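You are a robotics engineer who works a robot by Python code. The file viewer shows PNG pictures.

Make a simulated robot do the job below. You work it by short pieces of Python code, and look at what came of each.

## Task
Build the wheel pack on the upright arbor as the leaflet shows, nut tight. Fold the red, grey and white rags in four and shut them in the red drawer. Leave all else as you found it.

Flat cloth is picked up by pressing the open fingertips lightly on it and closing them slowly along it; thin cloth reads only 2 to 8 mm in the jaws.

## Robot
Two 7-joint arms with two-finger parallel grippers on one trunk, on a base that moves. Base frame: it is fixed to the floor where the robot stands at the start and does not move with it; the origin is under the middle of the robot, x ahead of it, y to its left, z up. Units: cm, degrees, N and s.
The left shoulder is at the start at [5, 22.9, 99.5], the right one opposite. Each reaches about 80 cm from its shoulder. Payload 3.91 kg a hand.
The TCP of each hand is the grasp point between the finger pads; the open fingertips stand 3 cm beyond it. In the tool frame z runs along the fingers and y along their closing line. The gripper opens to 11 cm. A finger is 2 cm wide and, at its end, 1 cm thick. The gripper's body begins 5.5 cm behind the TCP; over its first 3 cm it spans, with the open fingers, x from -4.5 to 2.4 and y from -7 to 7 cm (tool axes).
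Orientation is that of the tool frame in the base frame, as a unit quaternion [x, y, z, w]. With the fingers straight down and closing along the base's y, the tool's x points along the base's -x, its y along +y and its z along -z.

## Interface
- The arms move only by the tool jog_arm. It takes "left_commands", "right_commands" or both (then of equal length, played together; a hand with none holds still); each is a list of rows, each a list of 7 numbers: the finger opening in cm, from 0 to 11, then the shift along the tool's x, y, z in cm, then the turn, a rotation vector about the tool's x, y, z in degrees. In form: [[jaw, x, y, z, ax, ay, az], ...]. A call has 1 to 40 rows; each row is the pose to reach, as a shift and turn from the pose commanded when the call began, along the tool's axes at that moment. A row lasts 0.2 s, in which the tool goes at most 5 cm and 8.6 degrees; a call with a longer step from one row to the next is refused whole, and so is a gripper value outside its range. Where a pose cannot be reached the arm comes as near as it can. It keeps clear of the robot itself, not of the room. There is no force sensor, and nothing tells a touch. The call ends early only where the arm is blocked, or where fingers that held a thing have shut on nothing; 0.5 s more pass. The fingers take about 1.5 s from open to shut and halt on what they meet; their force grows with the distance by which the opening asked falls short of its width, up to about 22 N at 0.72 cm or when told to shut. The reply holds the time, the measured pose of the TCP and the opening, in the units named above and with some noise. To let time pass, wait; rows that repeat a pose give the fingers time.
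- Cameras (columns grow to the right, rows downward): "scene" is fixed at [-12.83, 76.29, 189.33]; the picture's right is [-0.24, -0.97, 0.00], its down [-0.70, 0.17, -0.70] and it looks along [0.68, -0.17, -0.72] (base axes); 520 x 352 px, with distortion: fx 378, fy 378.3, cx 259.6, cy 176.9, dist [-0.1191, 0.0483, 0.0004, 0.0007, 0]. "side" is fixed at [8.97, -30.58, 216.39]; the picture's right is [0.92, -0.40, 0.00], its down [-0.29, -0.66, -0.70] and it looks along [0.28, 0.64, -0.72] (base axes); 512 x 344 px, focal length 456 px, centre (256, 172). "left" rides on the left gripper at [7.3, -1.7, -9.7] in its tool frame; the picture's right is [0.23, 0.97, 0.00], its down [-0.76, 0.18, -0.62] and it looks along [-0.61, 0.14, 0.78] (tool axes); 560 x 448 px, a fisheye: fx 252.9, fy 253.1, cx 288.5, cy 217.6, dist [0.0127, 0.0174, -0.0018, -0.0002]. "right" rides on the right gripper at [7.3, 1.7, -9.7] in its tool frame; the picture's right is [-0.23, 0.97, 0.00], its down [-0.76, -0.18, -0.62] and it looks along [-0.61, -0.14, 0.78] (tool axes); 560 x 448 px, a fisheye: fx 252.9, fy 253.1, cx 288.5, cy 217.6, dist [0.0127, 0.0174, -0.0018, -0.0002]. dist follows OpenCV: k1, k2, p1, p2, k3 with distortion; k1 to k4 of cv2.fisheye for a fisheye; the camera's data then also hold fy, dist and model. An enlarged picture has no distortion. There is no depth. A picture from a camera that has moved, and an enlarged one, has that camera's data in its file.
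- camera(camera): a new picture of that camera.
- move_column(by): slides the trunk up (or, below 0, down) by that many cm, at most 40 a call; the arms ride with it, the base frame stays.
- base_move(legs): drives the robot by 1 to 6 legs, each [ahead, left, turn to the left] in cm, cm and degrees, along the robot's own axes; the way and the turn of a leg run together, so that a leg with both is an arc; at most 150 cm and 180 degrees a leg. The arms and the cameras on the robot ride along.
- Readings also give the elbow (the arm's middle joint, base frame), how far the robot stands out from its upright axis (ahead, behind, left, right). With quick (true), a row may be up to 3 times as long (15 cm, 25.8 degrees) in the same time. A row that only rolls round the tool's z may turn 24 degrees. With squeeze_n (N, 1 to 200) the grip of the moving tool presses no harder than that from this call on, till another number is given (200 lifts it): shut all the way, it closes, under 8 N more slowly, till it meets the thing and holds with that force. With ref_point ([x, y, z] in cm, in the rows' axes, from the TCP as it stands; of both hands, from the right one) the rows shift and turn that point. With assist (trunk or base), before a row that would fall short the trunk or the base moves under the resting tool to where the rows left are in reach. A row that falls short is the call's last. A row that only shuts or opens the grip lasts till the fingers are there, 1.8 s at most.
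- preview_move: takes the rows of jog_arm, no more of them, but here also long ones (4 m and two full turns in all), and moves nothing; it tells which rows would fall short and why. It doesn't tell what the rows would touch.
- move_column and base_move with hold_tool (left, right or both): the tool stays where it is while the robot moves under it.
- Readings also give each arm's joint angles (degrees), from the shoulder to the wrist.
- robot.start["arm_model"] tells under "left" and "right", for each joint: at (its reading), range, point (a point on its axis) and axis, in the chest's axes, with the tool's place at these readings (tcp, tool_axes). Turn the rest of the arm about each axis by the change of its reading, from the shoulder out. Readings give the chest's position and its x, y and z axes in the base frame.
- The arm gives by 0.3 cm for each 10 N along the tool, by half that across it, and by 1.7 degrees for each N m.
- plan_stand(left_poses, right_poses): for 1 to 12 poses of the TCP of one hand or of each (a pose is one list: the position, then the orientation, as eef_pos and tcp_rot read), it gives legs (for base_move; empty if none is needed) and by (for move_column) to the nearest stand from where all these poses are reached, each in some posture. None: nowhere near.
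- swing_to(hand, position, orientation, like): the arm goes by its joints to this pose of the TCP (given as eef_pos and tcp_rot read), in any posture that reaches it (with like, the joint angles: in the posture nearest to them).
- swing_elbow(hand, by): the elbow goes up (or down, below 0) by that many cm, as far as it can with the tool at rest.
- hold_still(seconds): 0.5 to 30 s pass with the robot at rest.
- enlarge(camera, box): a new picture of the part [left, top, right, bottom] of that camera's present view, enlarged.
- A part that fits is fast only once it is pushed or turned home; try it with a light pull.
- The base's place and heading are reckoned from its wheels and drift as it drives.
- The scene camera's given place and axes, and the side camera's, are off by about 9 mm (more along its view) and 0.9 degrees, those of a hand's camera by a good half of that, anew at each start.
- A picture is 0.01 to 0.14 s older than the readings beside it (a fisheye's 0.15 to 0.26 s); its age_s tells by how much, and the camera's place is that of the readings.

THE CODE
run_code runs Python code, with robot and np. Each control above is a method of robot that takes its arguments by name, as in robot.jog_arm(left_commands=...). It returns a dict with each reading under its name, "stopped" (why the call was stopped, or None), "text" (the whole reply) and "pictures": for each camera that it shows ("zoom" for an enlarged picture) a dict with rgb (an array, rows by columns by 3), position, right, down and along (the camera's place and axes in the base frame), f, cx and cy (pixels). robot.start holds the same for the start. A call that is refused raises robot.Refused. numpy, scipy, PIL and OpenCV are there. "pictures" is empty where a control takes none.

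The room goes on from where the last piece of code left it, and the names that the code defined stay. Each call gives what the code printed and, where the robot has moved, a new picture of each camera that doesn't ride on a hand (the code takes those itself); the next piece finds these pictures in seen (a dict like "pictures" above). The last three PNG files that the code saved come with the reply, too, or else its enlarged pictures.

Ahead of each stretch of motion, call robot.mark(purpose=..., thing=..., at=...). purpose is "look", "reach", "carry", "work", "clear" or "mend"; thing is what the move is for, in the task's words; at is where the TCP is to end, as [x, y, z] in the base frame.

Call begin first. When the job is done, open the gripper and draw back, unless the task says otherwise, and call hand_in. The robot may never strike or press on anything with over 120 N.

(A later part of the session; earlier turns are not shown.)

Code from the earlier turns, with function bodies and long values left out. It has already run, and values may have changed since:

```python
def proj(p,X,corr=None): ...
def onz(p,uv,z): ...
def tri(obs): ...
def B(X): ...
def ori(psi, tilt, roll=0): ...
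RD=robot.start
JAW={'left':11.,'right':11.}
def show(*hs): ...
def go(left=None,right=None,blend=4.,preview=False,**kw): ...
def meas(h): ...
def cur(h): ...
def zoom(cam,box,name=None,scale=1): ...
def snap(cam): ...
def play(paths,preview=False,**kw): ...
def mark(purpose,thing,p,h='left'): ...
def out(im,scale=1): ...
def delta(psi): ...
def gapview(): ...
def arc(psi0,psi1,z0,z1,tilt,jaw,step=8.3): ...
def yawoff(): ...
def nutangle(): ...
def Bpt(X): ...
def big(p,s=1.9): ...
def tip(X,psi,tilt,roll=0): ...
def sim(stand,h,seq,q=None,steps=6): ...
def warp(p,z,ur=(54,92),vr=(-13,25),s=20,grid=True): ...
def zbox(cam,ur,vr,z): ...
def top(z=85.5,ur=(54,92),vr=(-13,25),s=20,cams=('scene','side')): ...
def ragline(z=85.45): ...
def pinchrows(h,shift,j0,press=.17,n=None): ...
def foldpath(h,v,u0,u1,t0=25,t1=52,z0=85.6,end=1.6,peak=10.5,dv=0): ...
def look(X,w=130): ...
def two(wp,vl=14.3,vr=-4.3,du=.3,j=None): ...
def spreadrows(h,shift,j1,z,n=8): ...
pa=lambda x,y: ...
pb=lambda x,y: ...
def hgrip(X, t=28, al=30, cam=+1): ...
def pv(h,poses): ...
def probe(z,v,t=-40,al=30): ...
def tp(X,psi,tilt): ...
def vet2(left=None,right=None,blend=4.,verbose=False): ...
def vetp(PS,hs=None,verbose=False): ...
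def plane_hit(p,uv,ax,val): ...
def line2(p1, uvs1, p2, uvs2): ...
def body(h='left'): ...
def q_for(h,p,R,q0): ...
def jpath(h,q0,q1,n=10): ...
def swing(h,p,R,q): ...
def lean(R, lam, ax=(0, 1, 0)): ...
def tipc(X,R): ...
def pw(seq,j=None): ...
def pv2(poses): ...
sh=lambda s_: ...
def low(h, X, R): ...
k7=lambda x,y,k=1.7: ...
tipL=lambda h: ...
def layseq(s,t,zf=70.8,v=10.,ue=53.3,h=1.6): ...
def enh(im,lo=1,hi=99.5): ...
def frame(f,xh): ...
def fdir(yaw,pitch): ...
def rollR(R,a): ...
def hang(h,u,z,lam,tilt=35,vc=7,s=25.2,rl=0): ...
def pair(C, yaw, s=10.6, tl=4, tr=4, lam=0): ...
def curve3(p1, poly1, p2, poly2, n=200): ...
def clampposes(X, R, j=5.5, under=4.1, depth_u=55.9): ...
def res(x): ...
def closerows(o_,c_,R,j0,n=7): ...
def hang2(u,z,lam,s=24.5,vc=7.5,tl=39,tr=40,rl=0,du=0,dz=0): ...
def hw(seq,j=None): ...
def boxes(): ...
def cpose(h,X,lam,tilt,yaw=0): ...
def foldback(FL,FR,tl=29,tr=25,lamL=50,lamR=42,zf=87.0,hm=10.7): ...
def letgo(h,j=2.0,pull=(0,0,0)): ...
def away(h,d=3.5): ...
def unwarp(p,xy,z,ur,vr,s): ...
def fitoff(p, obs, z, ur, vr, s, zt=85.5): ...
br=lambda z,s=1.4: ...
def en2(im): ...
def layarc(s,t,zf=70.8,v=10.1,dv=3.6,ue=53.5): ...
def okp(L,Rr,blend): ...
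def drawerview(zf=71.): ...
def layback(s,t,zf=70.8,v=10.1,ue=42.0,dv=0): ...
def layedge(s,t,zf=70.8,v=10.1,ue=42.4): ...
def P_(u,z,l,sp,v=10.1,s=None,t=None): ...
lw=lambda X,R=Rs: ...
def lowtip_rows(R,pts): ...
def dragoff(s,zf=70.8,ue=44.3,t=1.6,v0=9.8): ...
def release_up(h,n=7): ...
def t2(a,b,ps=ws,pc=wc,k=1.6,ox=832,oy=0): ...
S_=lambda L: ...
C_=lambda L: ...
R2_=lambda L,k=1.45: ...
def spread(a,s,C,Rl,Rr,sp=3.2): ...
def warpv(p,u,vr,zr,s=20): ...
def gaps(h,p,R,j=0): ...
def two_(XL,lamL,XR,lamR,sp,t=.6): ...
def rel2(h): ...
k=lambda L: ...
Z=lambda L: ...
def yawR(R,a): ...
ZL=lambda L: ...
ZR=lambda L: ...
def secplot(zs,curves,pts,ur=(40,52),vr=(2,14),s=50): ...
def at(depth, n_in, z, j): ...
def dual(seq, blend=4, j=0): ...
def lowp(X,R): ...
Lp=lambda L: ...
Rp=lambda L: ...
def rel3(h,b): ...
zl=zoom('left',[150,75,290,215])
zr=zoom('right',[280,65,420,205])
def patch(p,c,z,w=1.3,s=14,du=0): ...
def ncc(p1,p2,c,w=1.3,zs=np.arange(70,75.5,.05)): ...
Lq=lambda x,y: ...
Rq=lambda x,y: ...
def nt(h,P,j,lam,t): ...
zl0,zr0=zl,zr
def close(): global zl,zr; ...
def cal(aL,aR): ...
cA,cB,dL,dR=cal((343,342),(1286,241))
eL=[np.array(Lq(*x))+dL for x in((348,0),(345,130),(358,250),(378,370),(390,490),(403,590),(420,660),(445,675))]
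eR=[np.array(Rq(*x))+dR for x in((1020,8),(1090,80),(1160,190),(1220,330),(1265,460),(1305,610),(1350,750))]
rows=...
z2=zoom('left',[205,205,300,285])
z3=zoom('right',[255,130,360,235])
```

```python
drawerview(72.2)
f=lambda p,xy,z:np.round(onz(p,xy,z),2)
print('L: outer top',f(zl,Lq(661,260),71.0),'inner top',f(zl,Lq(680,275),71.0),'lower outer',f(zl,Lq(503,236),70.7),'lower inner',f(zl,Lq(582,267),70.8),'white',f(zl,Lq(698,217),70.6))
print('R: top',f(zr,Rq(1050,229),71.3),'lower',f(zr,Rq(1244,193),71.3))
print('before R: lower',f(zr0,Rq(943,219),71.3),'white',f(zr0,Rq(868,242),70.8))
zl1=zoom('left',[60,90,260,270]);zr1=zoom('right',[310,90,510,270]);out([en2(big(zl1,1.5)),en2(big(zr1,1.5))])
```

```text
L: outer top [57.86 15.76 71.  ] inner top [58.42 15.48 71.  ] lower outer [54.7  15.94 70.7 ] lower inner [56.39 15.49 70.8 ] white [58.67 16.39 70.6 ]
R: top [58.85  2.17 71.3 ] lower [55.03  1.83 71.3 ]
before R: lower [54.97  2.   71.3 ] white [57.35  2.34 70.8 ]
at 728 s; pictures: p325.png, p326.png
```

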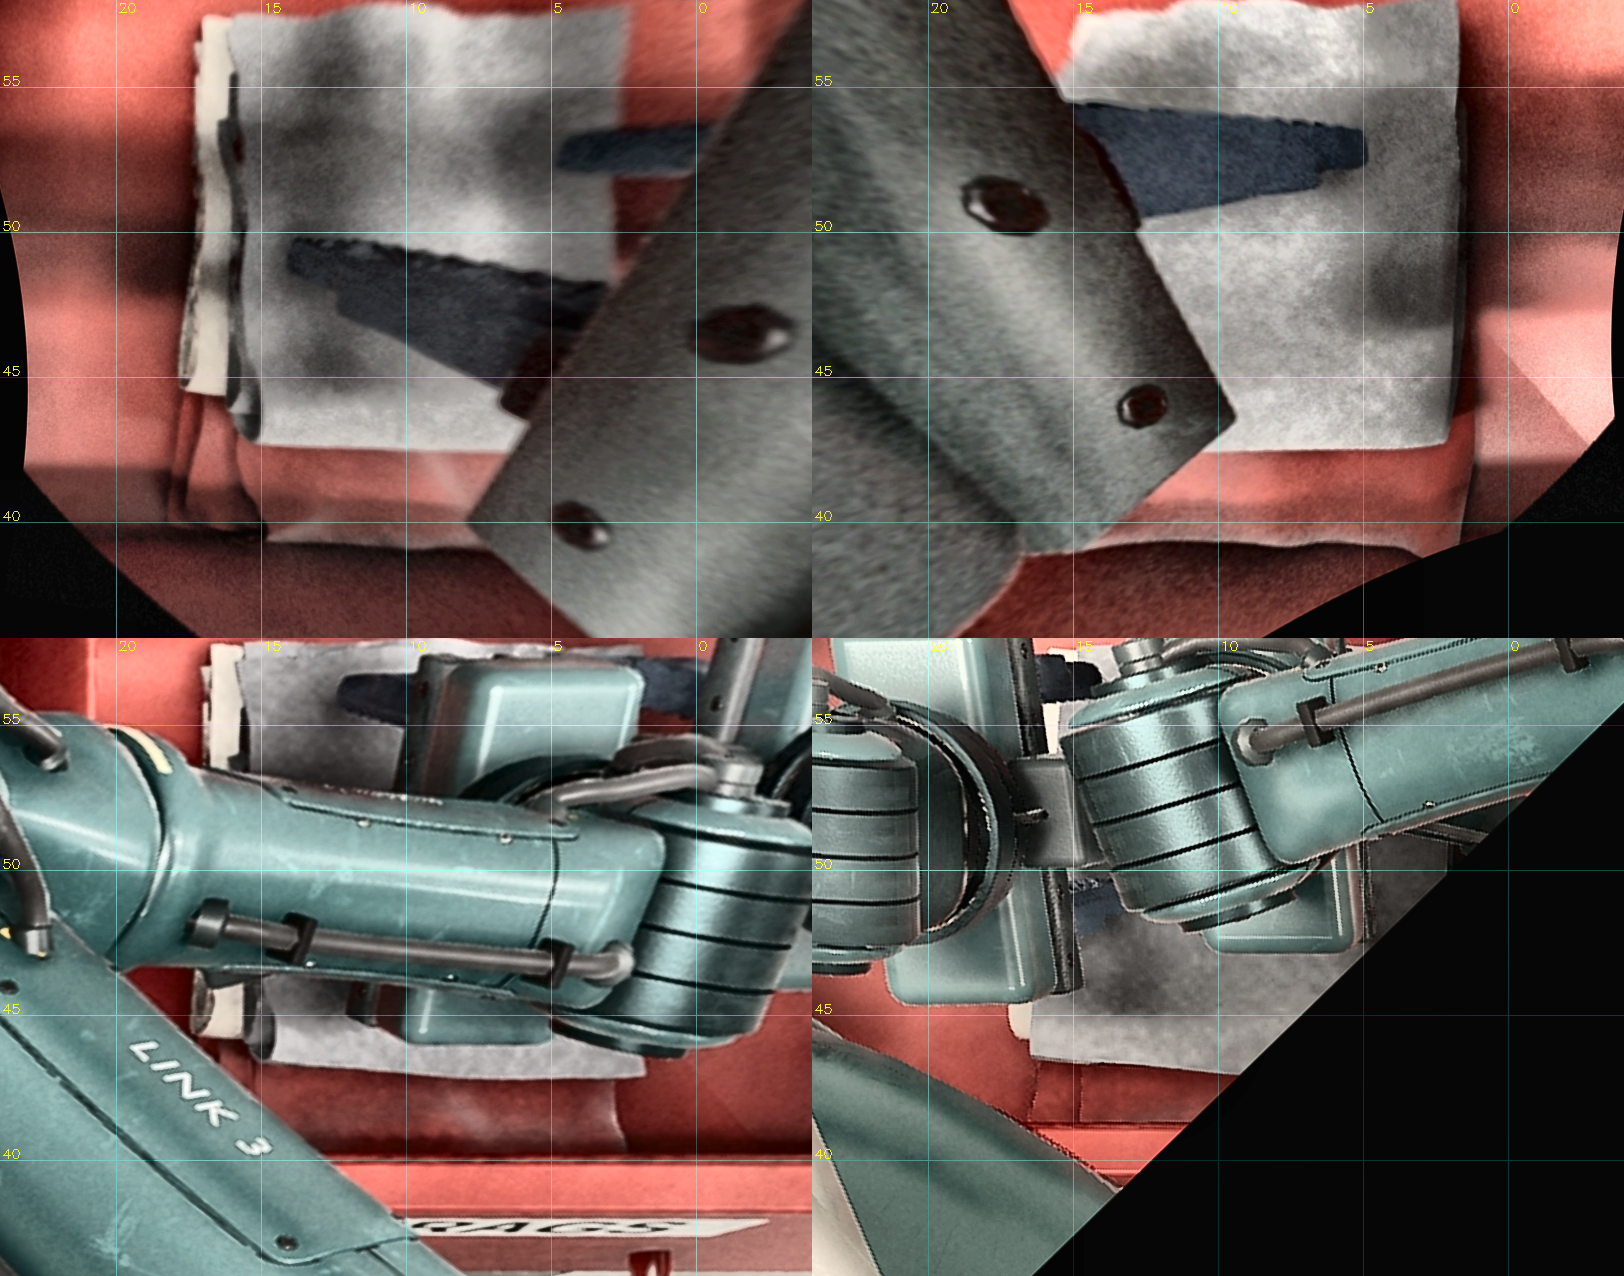

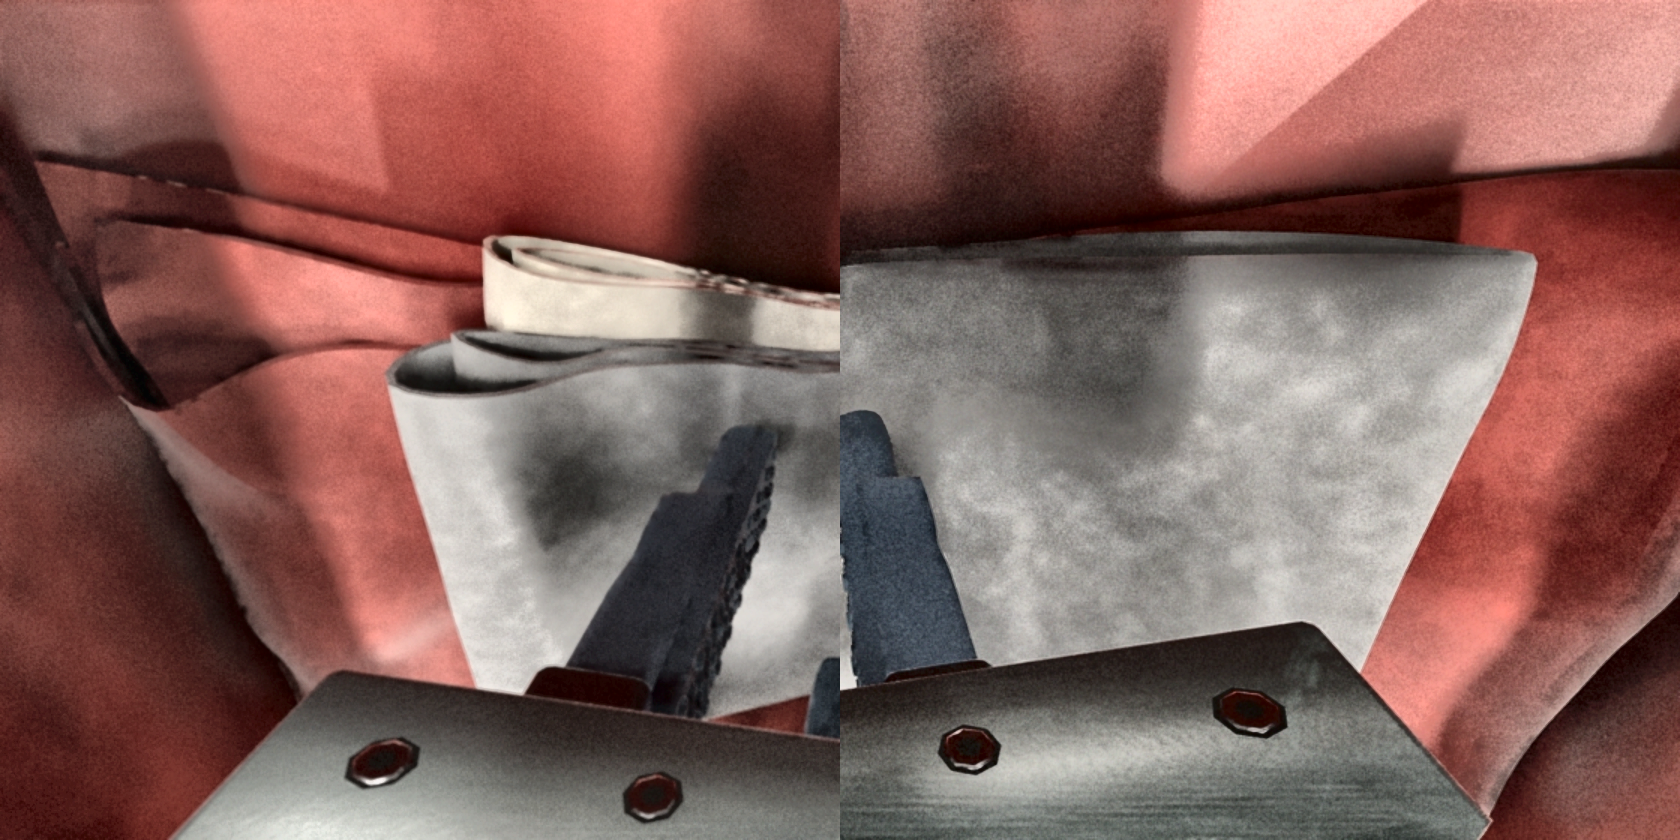

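```python
vl,vr=13.9,4.6
def two(u,zL,zR,lam=6,j=7): return nt('left',(u,vl,zL),j,lam,4.5),nt('right',(u,vr,zR),j,lam,3.5)
a=two(48.2,74.3,74.3,11,6.5);b=two(47.5,73.0,72.95);c=two(45.3,72.95,72.85);e=two(43.6,72.95,72.85)
for x in(a,b,c,e): print(gaps('left',*x[0]),gaps('right',*x[1]))
L=[(*a[0],1.6),(*b[0],.8),(*c[0],.5)];Rr=[(*a[1],1.6),(*b[1],.8),(*c[1],.5)]
PS=dual([(a[0][:2],a[1][:2],4),(b[0][:2],b[1][:2],2),(c[0][:2],c[1][:2],4)])
for h in PS:
    j0=JAW[h];PS[h]=[(p,R,j0+(7-j0)*min(1,(k_+1)/6)) for k_,(p,R,_) in enumerate(PS[h])]
vetp(PS);play(PS,preview=True)
for h in PS:
    print(h,[np.round(p+3*R[:,2]-R[:,1]*np.sign(R[0,1])*j/2,1)[[0,2]].tolist() for p,R,j in PS[h]])
```

```text
{'table': np.float64(1.3), 'front': np.float64(5.9), 'sideL': np.float64(4.4), 'sideR': np.float64(15.5)} {'table': np.float64(1.3), 'front': np.float64(5.9), 'sideL': np.float64(16.8), 'sideR': np.float64(4.1)}
{'table': np.float64(1.0), 'front': np.float64(6.2), 'sideL': np.float64(3.3), 'sideR': np.float64(15.3)} {'table': np.float64(1.0), 'front': np.float64(6.2), 'sideL': np.float64(16.6), 'sideR': np.float64(3.0)}
{'table': np.float64(3.2), 'front': np.float64(4.0), 'sideL': np.float64(3.3), 'sideR': np.float64(15.3)} {'table': np.float64(3.2), 'front': np.float64(4.0), 'sideL': np.float64(16.6), 'sideR': np.float64(2.9)}
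{'table': np.float64(4.8), 'front': np.float64(2.3), 'sideL': np.float64(3.3), 'sideR': np.float64(15.3)} {'table': np.float64(4.9), 'front': np.float64(2.3), 'sideL': np.float64(16.6), 'sideR': np.float64(2.9)}
left 13 rows {'ik': (-0.0, 12), 'table': (1.0, 6), 'table.f': (1.7, 6), 'front': (3.6, 0), 'sideL': (2.9, 0)} q range [  58.   30. -105.  101.   25.  -70.   -7.] [  61.   32. -102.  111.   52.  -65.    8.]
right 13 rows {'ik': (-0.0, 12), 'table': (1.0, 6), 'table.f': (1.7, 6), 'sideR': (2.3, 0)} q range [  66.   15. -113.   94.   31.  -70.   -1.] [  68.   17. -109.  101.   57.  -65.   16.]
hand-hand 1.6 at row 5
every row is in reach
left [[48.9, 73.7], [48.8, 73.8], [48.6, 73.9], [48.4, 74.1], [48.1, 74.2], [47.9, 74.1], [47.6, 73.2], [47.4, 73.0], [47.1, 73.0], [46.6, 73.0], [45.9, 73.0], [45.5, 73.0], [45.3, 72.9]]
right [[52.1, 74.0], [51.3, 74.0], [50.3, 74.1], [49.3, 74.2], [48.5, 74.2], [47.8, 74.1], [47.6, 73.2], [47.4, 72.9], [47.1, 72.9], [46.6, 72.9], [45.9, 72.9], [45.5, 72.9], [45.3, 72.8]]
at 728 s; pictures: scene, side
```

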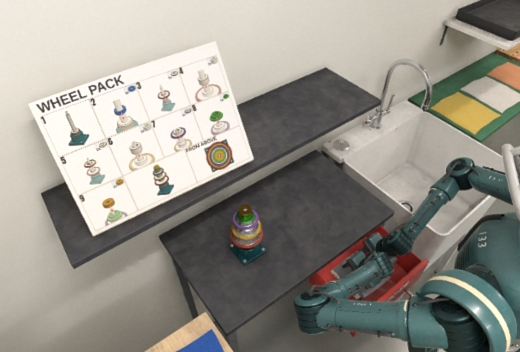

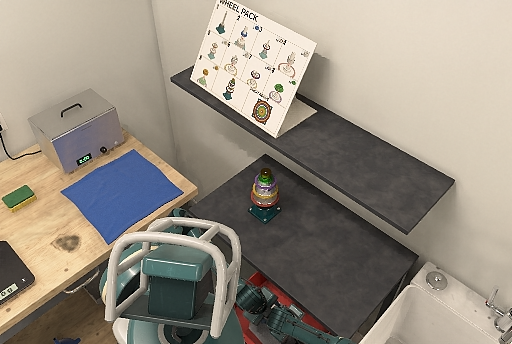

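```python
J=5.75
a=two(48.2,74.3,74.3,11,J);b=two(47.5,73.0,72.95,6,J);c=two(45.3,72.95,72.85,6,J)
PS=dual([(a[0][:2],a[1][:2],4),(b[0][:2],b[1][:2],2),(c[0][:2],c[1][:2],4)])
for h in PS:
    j0=JAW[h];PS[h]=[(p,R,j0+(J-j0)*min(1,(k_+1)/5)) for k_,(p,R,_) in enumerate(PS[h])]
vetp(PS)
mark('mend','grey rag',c[0][0],'left')
play(PS);show('left','right')
pl=snap('left');pr=snap('right');out([big(pl,1.5),big(pr,1.5)])
drawerview(72.2)
```

```text
left 13 rows {'ik': (-0.0, 12), 'table': (1.5, 6), 'table.f': (2.9, 6), 'front': (3.4, 12), 'sideL': (2.9, 0)} q range [  58.   30. -105.  102.   25.  -70.   -6.] [  61.   32. -102.  111.   52.  -65.    8.]
right 13 rows {'ik': (-0.0, 12), 'table': (1.5, 0), 'table.f': (2.9, 6), 'front': (3.4, 12), 'sideR': (2.3, 0)} q range [  65.   15. -113.   95.   31.  -70.    1.] [  68.   17. -109.  101.   56.  -65.   16.]
hand-hand 1.7 at row 5
left t=730.7 at [47.96 14.15 76.28] off [0.11 0.02 0.06] rot off [-0.02  0.09 -0.07] jaw 5.64 q [  59.   31. -104.  105.   49.  -66.   -3.] elbow [ 41.  44. 105.]
right t=730.7 at [47.84  4.36 76.17] off [-0.   -0.05  0.04] rot off [0.17 0.04 0.21] jaw 5.76 q [  65.   17. -110.   99.   54.  -66.    4.] elbow [ 45. -23. 107.]
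at 731 s; pictures: scene, side, p327.png, p328.png
```

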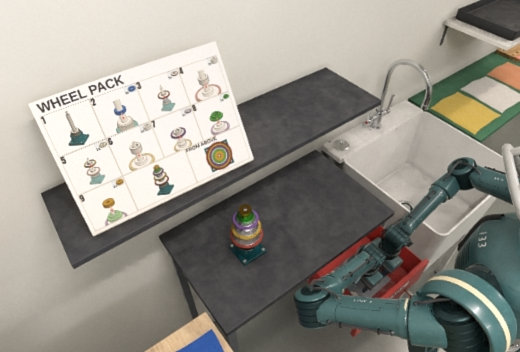

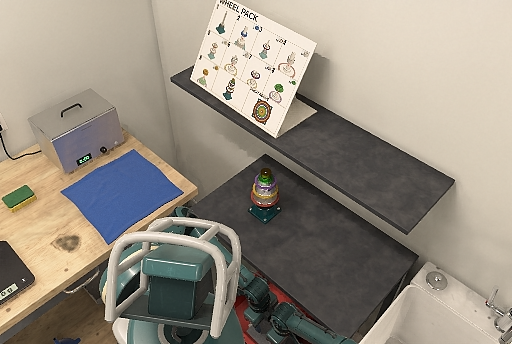

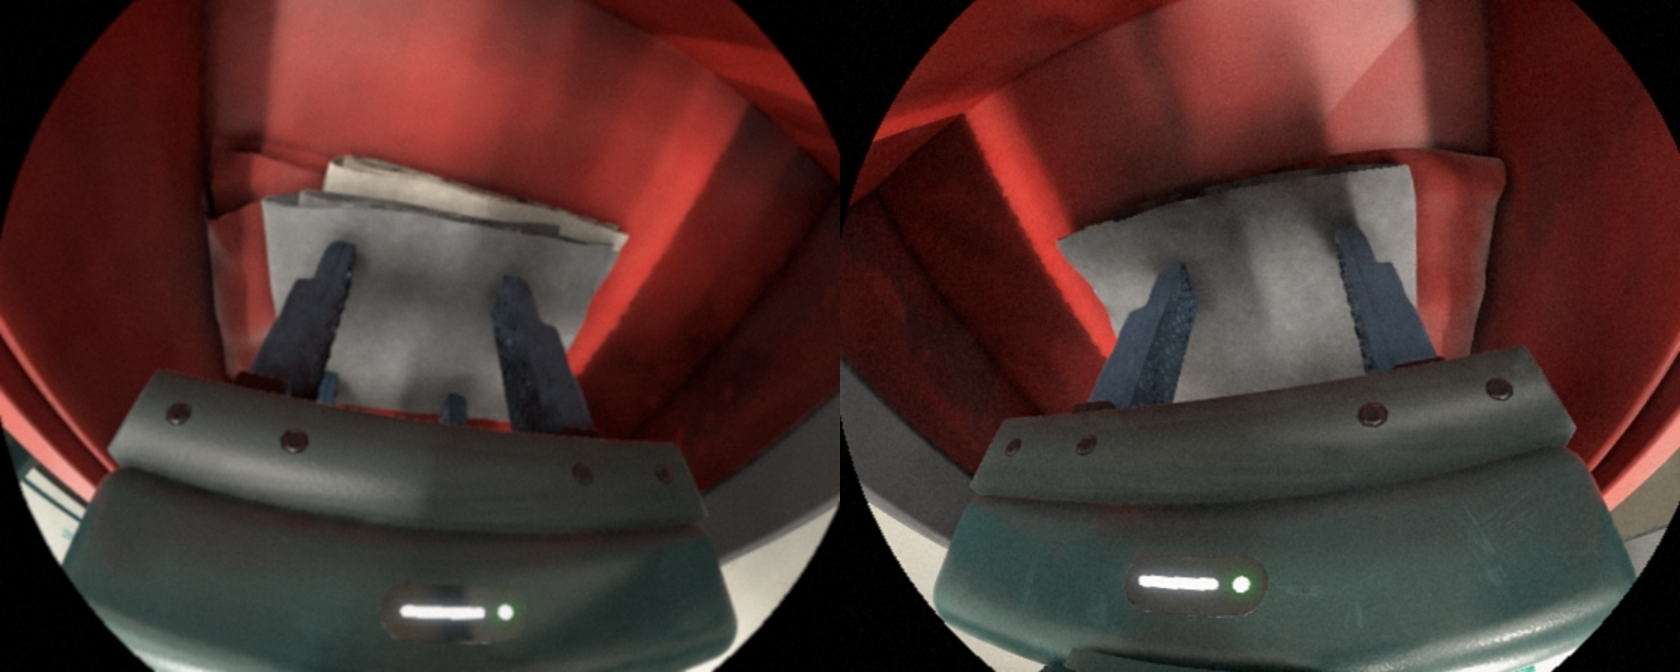

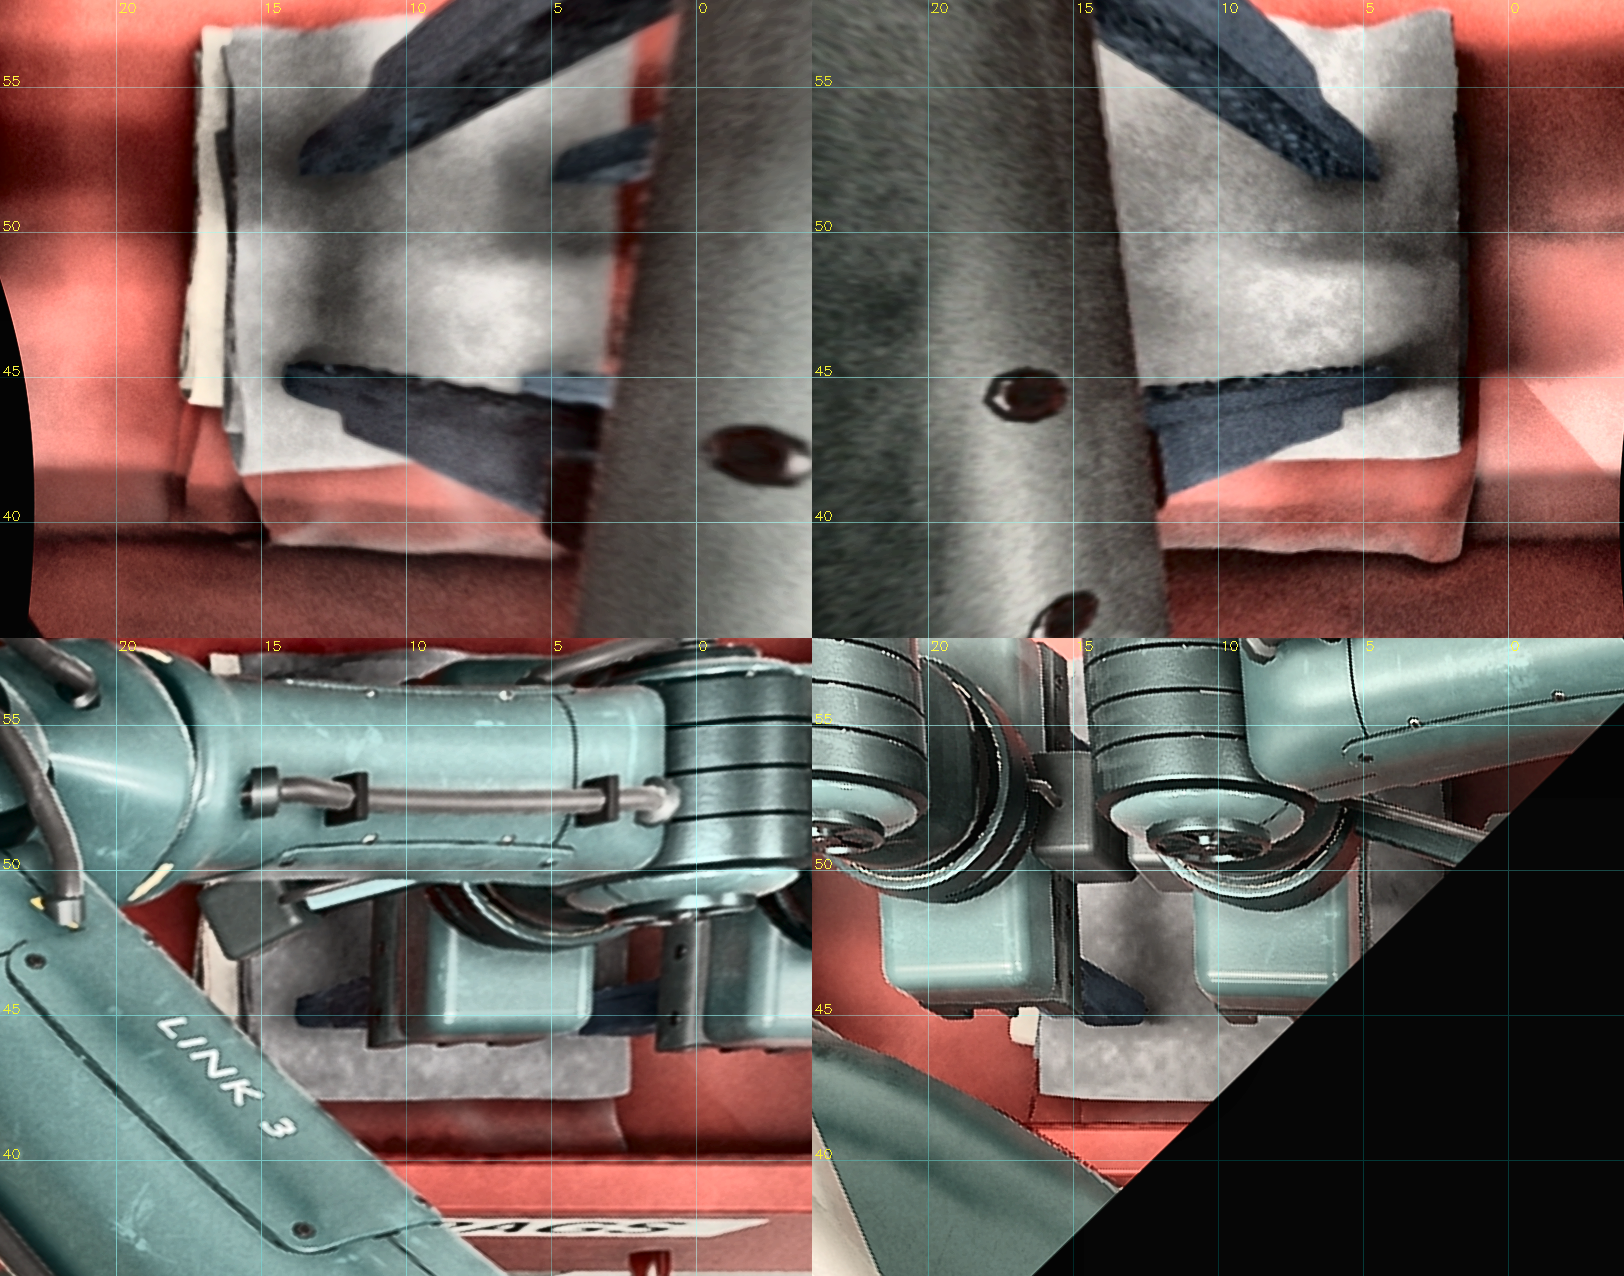

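```python
def ends():
    a=zoom('left',[150,90,270,200]);b=zoom('left',[340,110,440,200]);c=zoom('right',[120,105,230,205]);d=zoom('right',[310,85,430,195])
    out([en2(big(x,1.3)) for x in(a,b,c,d)]);return a,b,c,d
EZ=ends()
```

```text
at 731 s; pictures: p329.png
```

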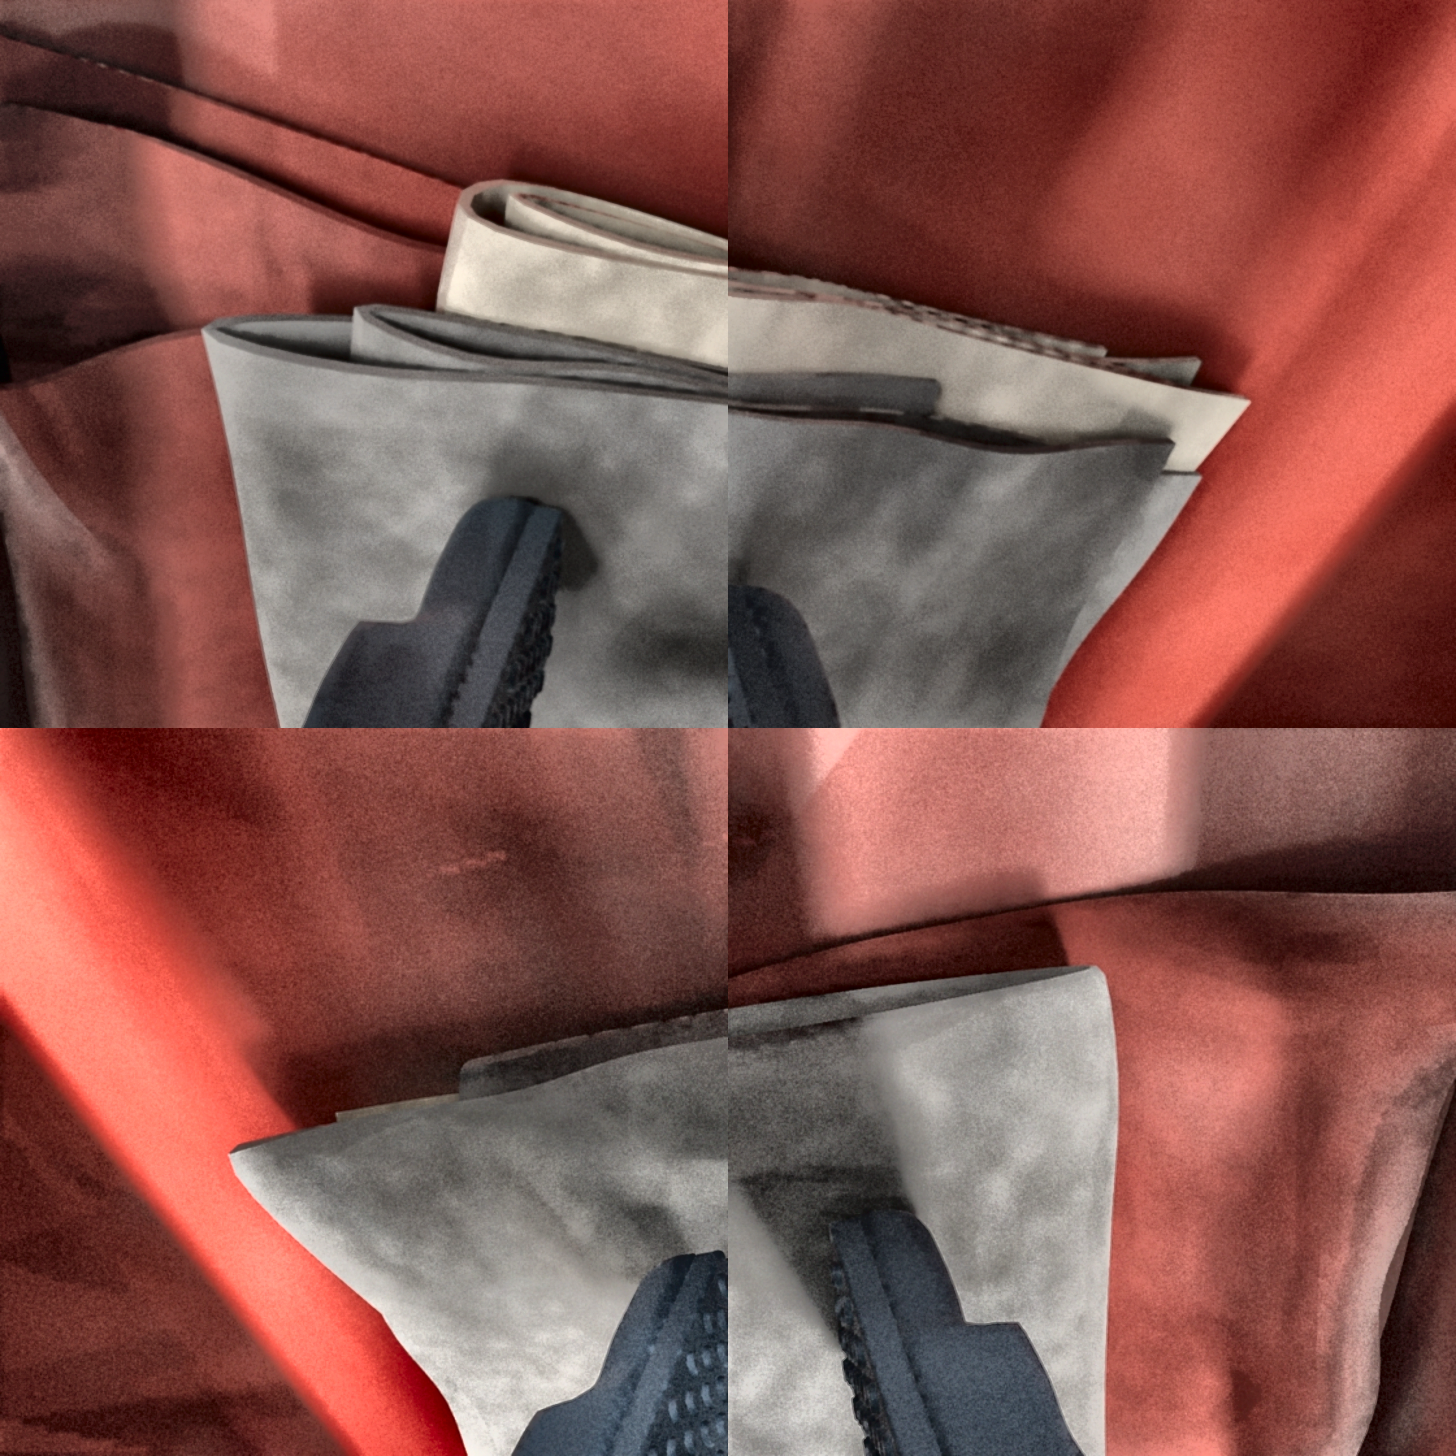

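```python
def q(i,x,y,z): return np.round(onz(EZ[i],((x-728*(i%2))/1.3,(y-728*(i//2))/1.3),z),2)
print('L outer top',q(1,1173,440,71.0),'inner top',q(1,1200,475,71.0),'lower outer',q(1,940,380,70.7),'white',q(1,1250,400,70.6))
print('L hinge',q(0,203,330,72.3),'inner',q(0,355,308,72.3),'white hinge',q(0,460,200,71.5))
print('R top',q(2,230,1155,71.3),'lower',q(2,465,1062,71.3),'white',q(2,337,1113,70.8),'hinge',q(3,1103,970,72.2))
print('before: hinge',f(zl1,Lq(388,378),72.3),'inner',f(zl1,Lq(452,335),72.3),'white',f(zl1,Lq(484,245),71.5),'R hinge',f(zr1,Rq(1535,257),72.2))
```

```text
L outer top [57.28 15.96 71.  ] inner top [57.92 15.58 71.  ] lower outer [54.26 16.04 70.7 ] white [58.26 16.44 70.6 ]
L hinge [41.81 15.9  72.3 ] inner [43.27 16.41 72.3 ] white hinge [44.18 17.37 71.5 ]
R top [58.51  2.43 71.3 ] lower [54.46  1.8  71.3 ] white [57.01  2.32 70.8 ] hinge [42.38  1.76 72.2 ]
before: hinge [42.85 15.51 72.3 ] inner [43.91 16.3  72.3 ] white [44.59 17.51 71.5 ] R hinge [42.76  2.2  72.2 ]
at 731 s; pictures: none, as the robot has not moved
```

```python
a=zoom('left',[110,60,290,220]);b=zoom('right',[300,70,480,230])
out([en2(warp(zl1,71.0,(36,48),(9,21),60)),en2(warp(a,71.0,(36,48),(9,21),60)),en2(warp(zr1,71.6,(36,48),(-3,9),60)),en2(warp(b,71.6,(36,48),(-3,9),60))])
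```

```text
at 731 s; pictures: p330.png
```

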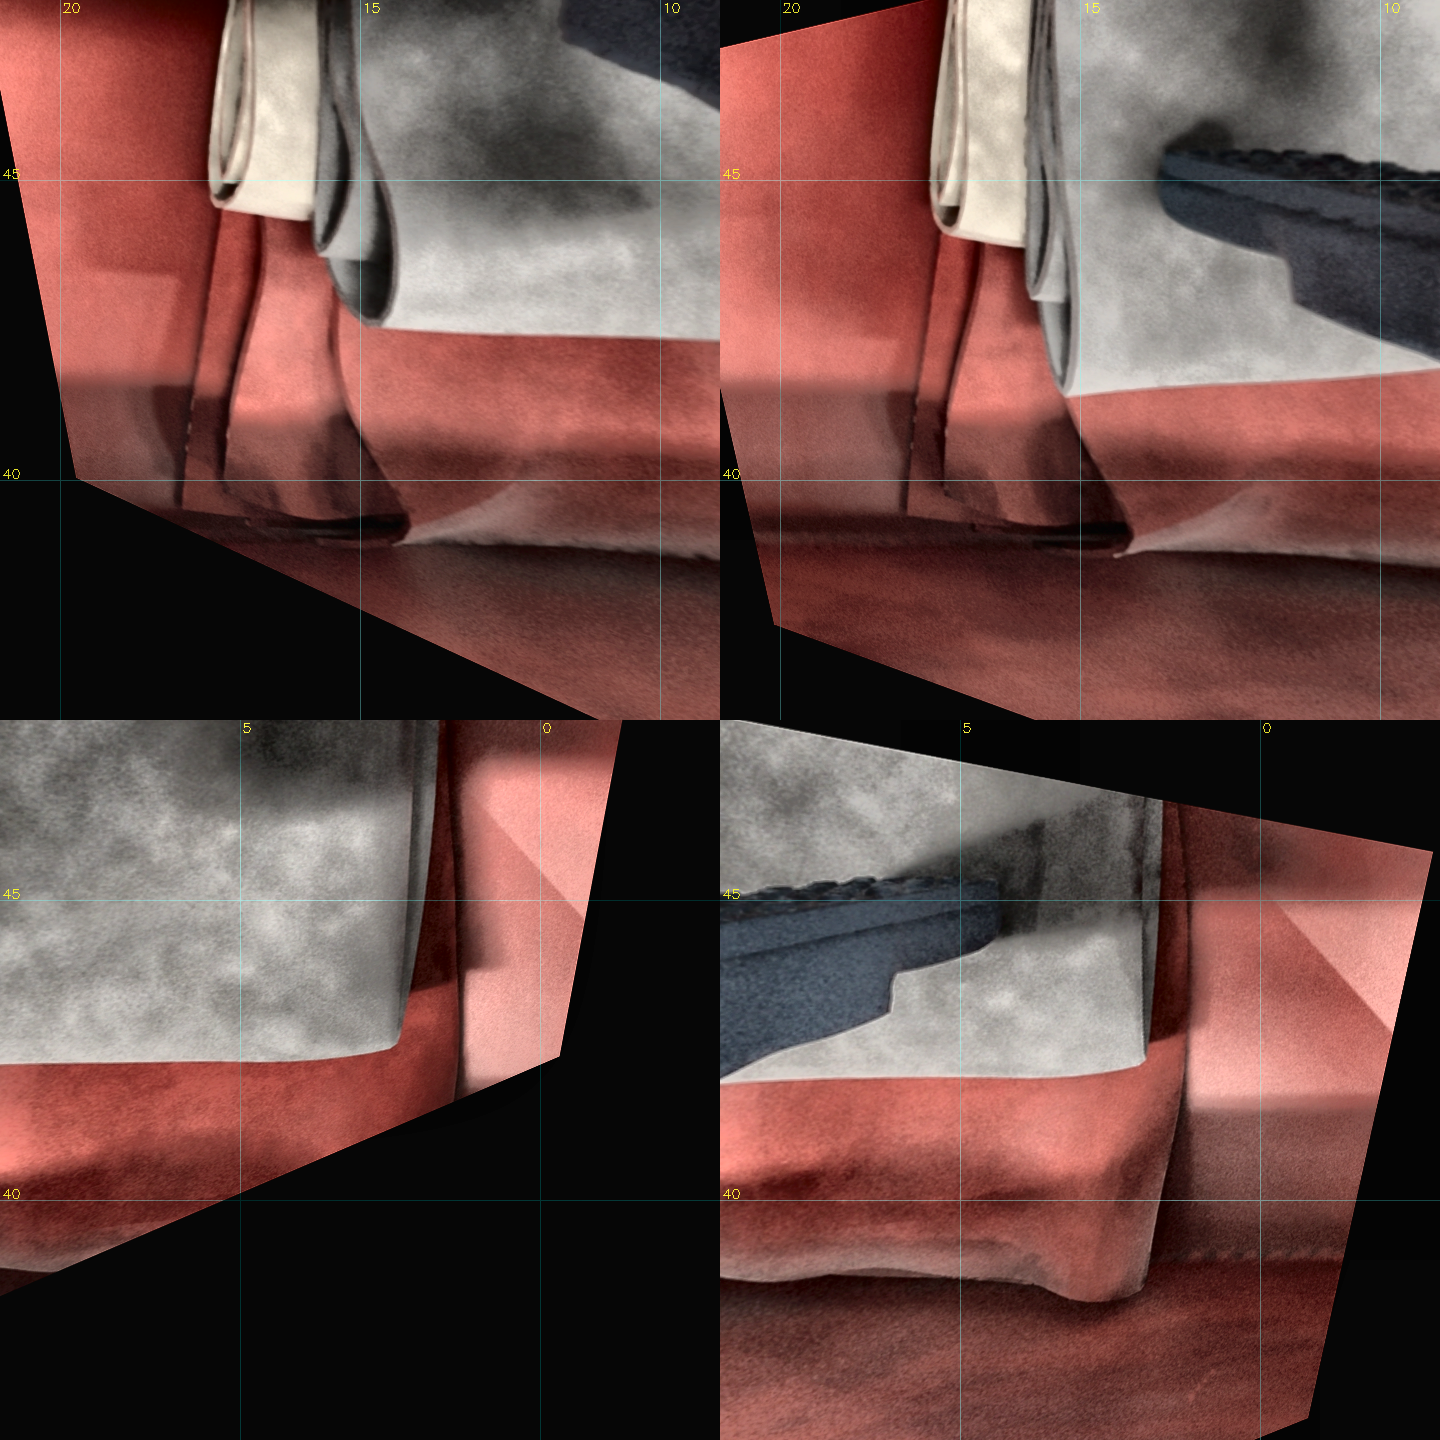

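```python
def pin(j,lamL,lamR,zL=72.95,zR=72.85,u=45.3): return nt2('left',(u,vl,zL),j,lamL,4.5),nt2('right',(u,vr,zR),j,lamR,3.5)
def nt2(h,P,j,lam,t):
    R=lean(ori(-90 if h=='left' else 90,t),lam);fw=R[:,1]*np.sign(R[0,1]);return tipc(np.array(P,float)+fw*j/2,R)[0],R,j
seq=[pin(5.75,2,1),pin(5.75,-2.5,-4.5),pin(5.4,-3,-5.3),pin(5.05,-3,-5.5),pin(4.7,-3,-5.5)]
PS={'left':[a for a,b in seq],'right':[b for a,b in seq]};vetp(PS)
play(PS);show('left','right')
pl=snap('left');pr=snap('right');out([big(pl,1.5),big(pr,1.5)])
close()
```

```text
left 5 rows {'ik': (-0.0, 4), 'table': (2.3, 1), 'sideL': (2.9, 1)} q range [  60.   29. -103.   99.   55.  -66.  -12.] [  60.   30. -102.  102.   62.  -66.   -7.]
right 5 rows {'ik': (-0.0, 4), 'table': (1.8, 1), 'sideR': (2.5, 2)} q range [  65.   15. -109.   90.   61.  -66.   -9.] [  65.   16. -107.   95.   70.  -65.   -1.]
hand-hand 1.7 at row 4
left t=732.1 at [47.87 14.17 75.88] off [0.06 0.04 0.07] rot off [ 0.   -0.02  0.16] jaw 4.63 q [  60.   30. -102.  100.   62.  -66.  -11.] elbow [ 41.  43. 105.]
right t=732.1 at [47.96  4.36 75.64] off [ 0.04 -0.06  0.03] rot off [-0.11 -0.23  0.14] jaw 4.54 q [  65.   16. -107.   91.   70.  -66.   -8.] elbow [ 45. -23. 107.]
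at 732 s; pictures: scene, side, p331.png, p332.png
```

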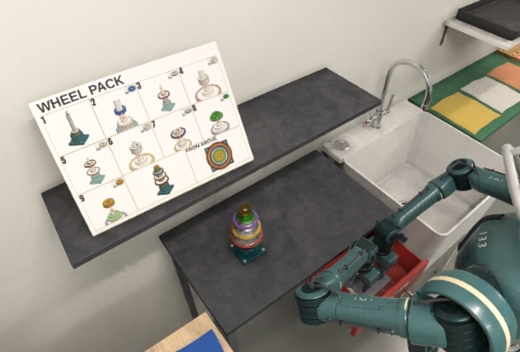

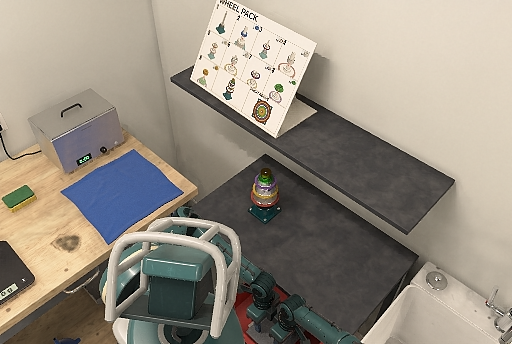

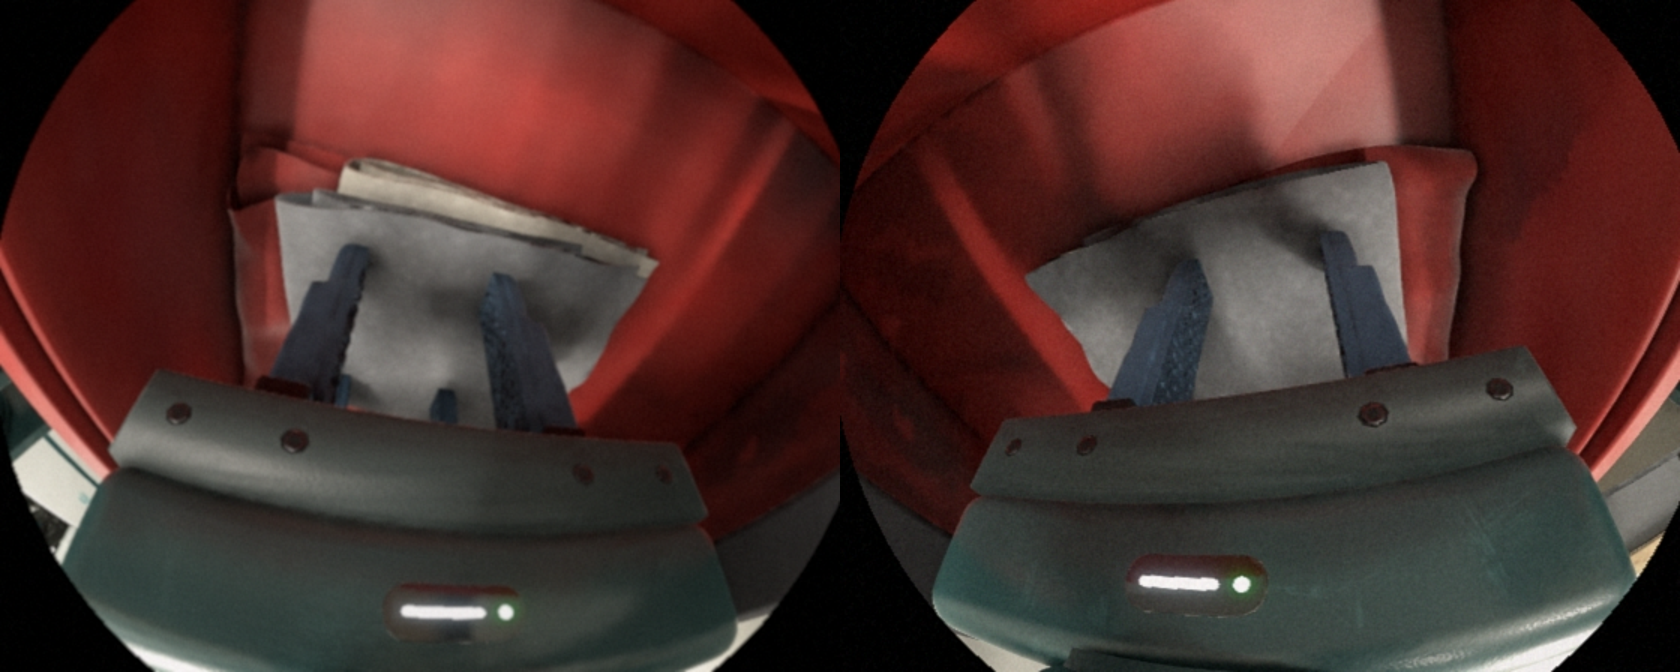

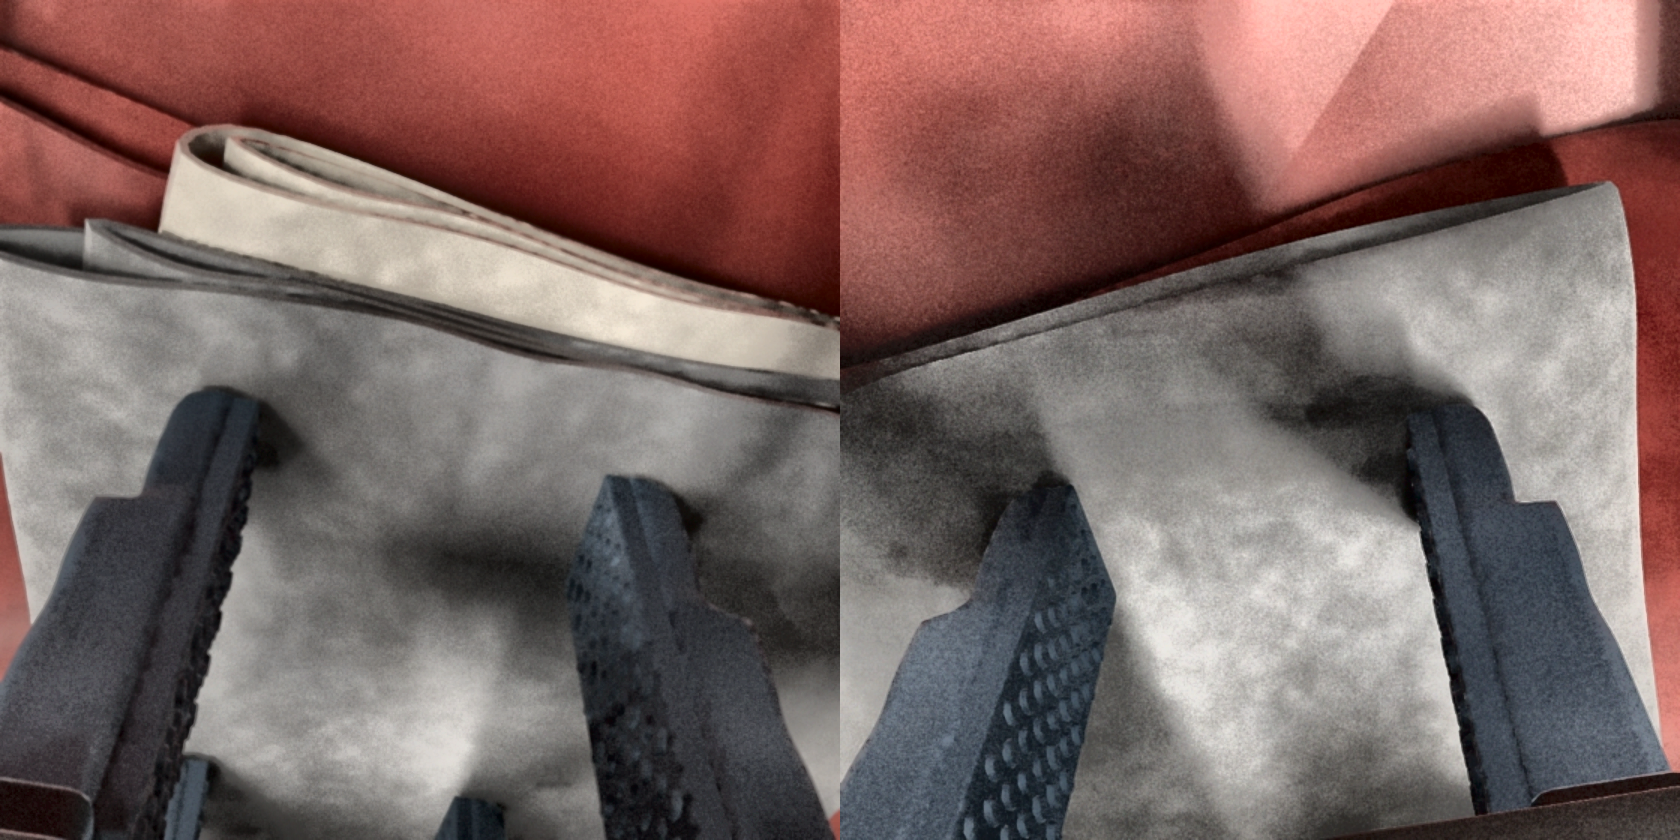

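```python
pR,RR=cur('right');pL,RL=cur('left')
gS=nt2('left',(40.9,10,72.9),9.5,2.5,0)
print(gaps('left',*gS),gaps('left',*nt2('left',(40.9,10,72.3),9.5,3,0)),gaps('left',*nt2('left',(43.4,10,73.1),.8,-9,0)))
Rr=[(pR+[0,-.3,3],RR,4.7,2),(*tipc((47.5,1,86),lean(ori(90,4),14)),4.5,3.5),(*tipc((49,-5,90),lean(ori(90,1.6),48)),4.5,3.5)]
L=[(pL+[0,0,2.0],RL,5.2,1),(pL+[-.7,-.5,2.6],lean(ori(-90,3),0),7.5,.4),(gS[0]+[0,0,1.5],gS[1],9.5,.9),(*gS,.6)]
vet2(L,Rr,blend=1.5);ok=okp(L,Rr,1.5)
```

```text
{'table': np.float64(5.2), 'front': np.float64(0.9), 'sideL': np.float64(7.0), 'sideR': np.float64(10.6)} {'table': np.float64(5.4), 'front': np.float64(0.9), 'sideL': np.float64(6.7), 'sideR': np.float64(10.5)} {'table': np.float64(5.2), 'front': np.float64(1.4), 'sideL': np.float64(7.0), 'sideR': np.float64(10.5)}
left 14 rows {'ik': (-0.0, 13), 'table': (2.7, 0), 'front': (1.4, 13), 'front.f': (0.9, 12), 'sideL': (3.8, 0)} q range [  59.   21. -104.  101.   53.  -75.  -11.] [  62.   30. -101.  106.   63.  -67.    2.]
right 14 rows {'ik': (-0.0, 13), 'table': (2.2, 0), 'sideR': (3.4, 0)} q range [  66.   16. -123.   92.   12.  -98.   -8.] [  80.   30. -106.  141.   72.  -66.   30.]
hand-hand 1.8 at row 0
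every row is in reach
at 732 s; pictures: scene, side
```

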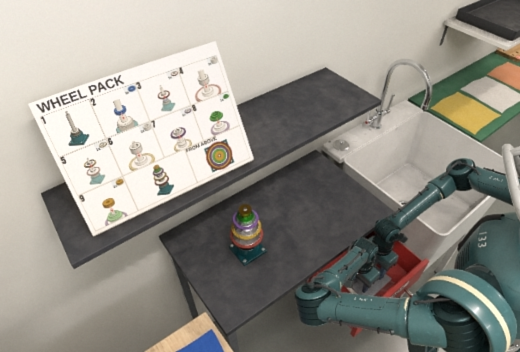

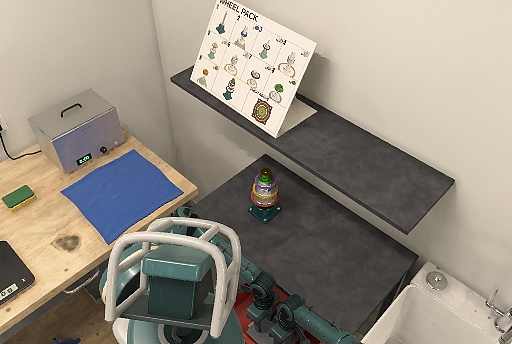

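```python
gS=nt2('left',(41.15,10,73.0),9.3,2.0,0)
L=[(pL+[0,0,2.0],RL,5.2,1),(pL+[-.7,-.5,2.6],lean(ori(-90,3),0),7.5,.4),(gS[0]+[0,0,1.5],gS[1],9.3,.9),(*gS,.6)]
mark('mend','grey rag',gS[0],'left')
go(L,Rr,blend=1.5)
pl=snap('left');pr=snap('right');out([big(pl,1.5),big(pr,1.5)])
drawerview(72.6)
look((45,9,73),86)
```

```text
left t=735.3 at [45.72 10.   76.23] off [ 0.03 -0.    0.07] rot off [-0.16  0.13 -0.18] jaw 9.14 q [  60.   21. -104.  101.   54.  -73.    1.] elbow [ 43.  39. 104.]
right t=735.3 at [46.84 -5.14 92.06] off [ 0.06 -0.06  0.05] rot off [-0.06  0.3   0.1 ] jaw 4.54 q [  79.   30. -122.  141.   12.  -98.   30.] elbow [ 44. -31. 114.]
at 735 s; pictures: scene, side, p333.png, p334.png, p335.png
```

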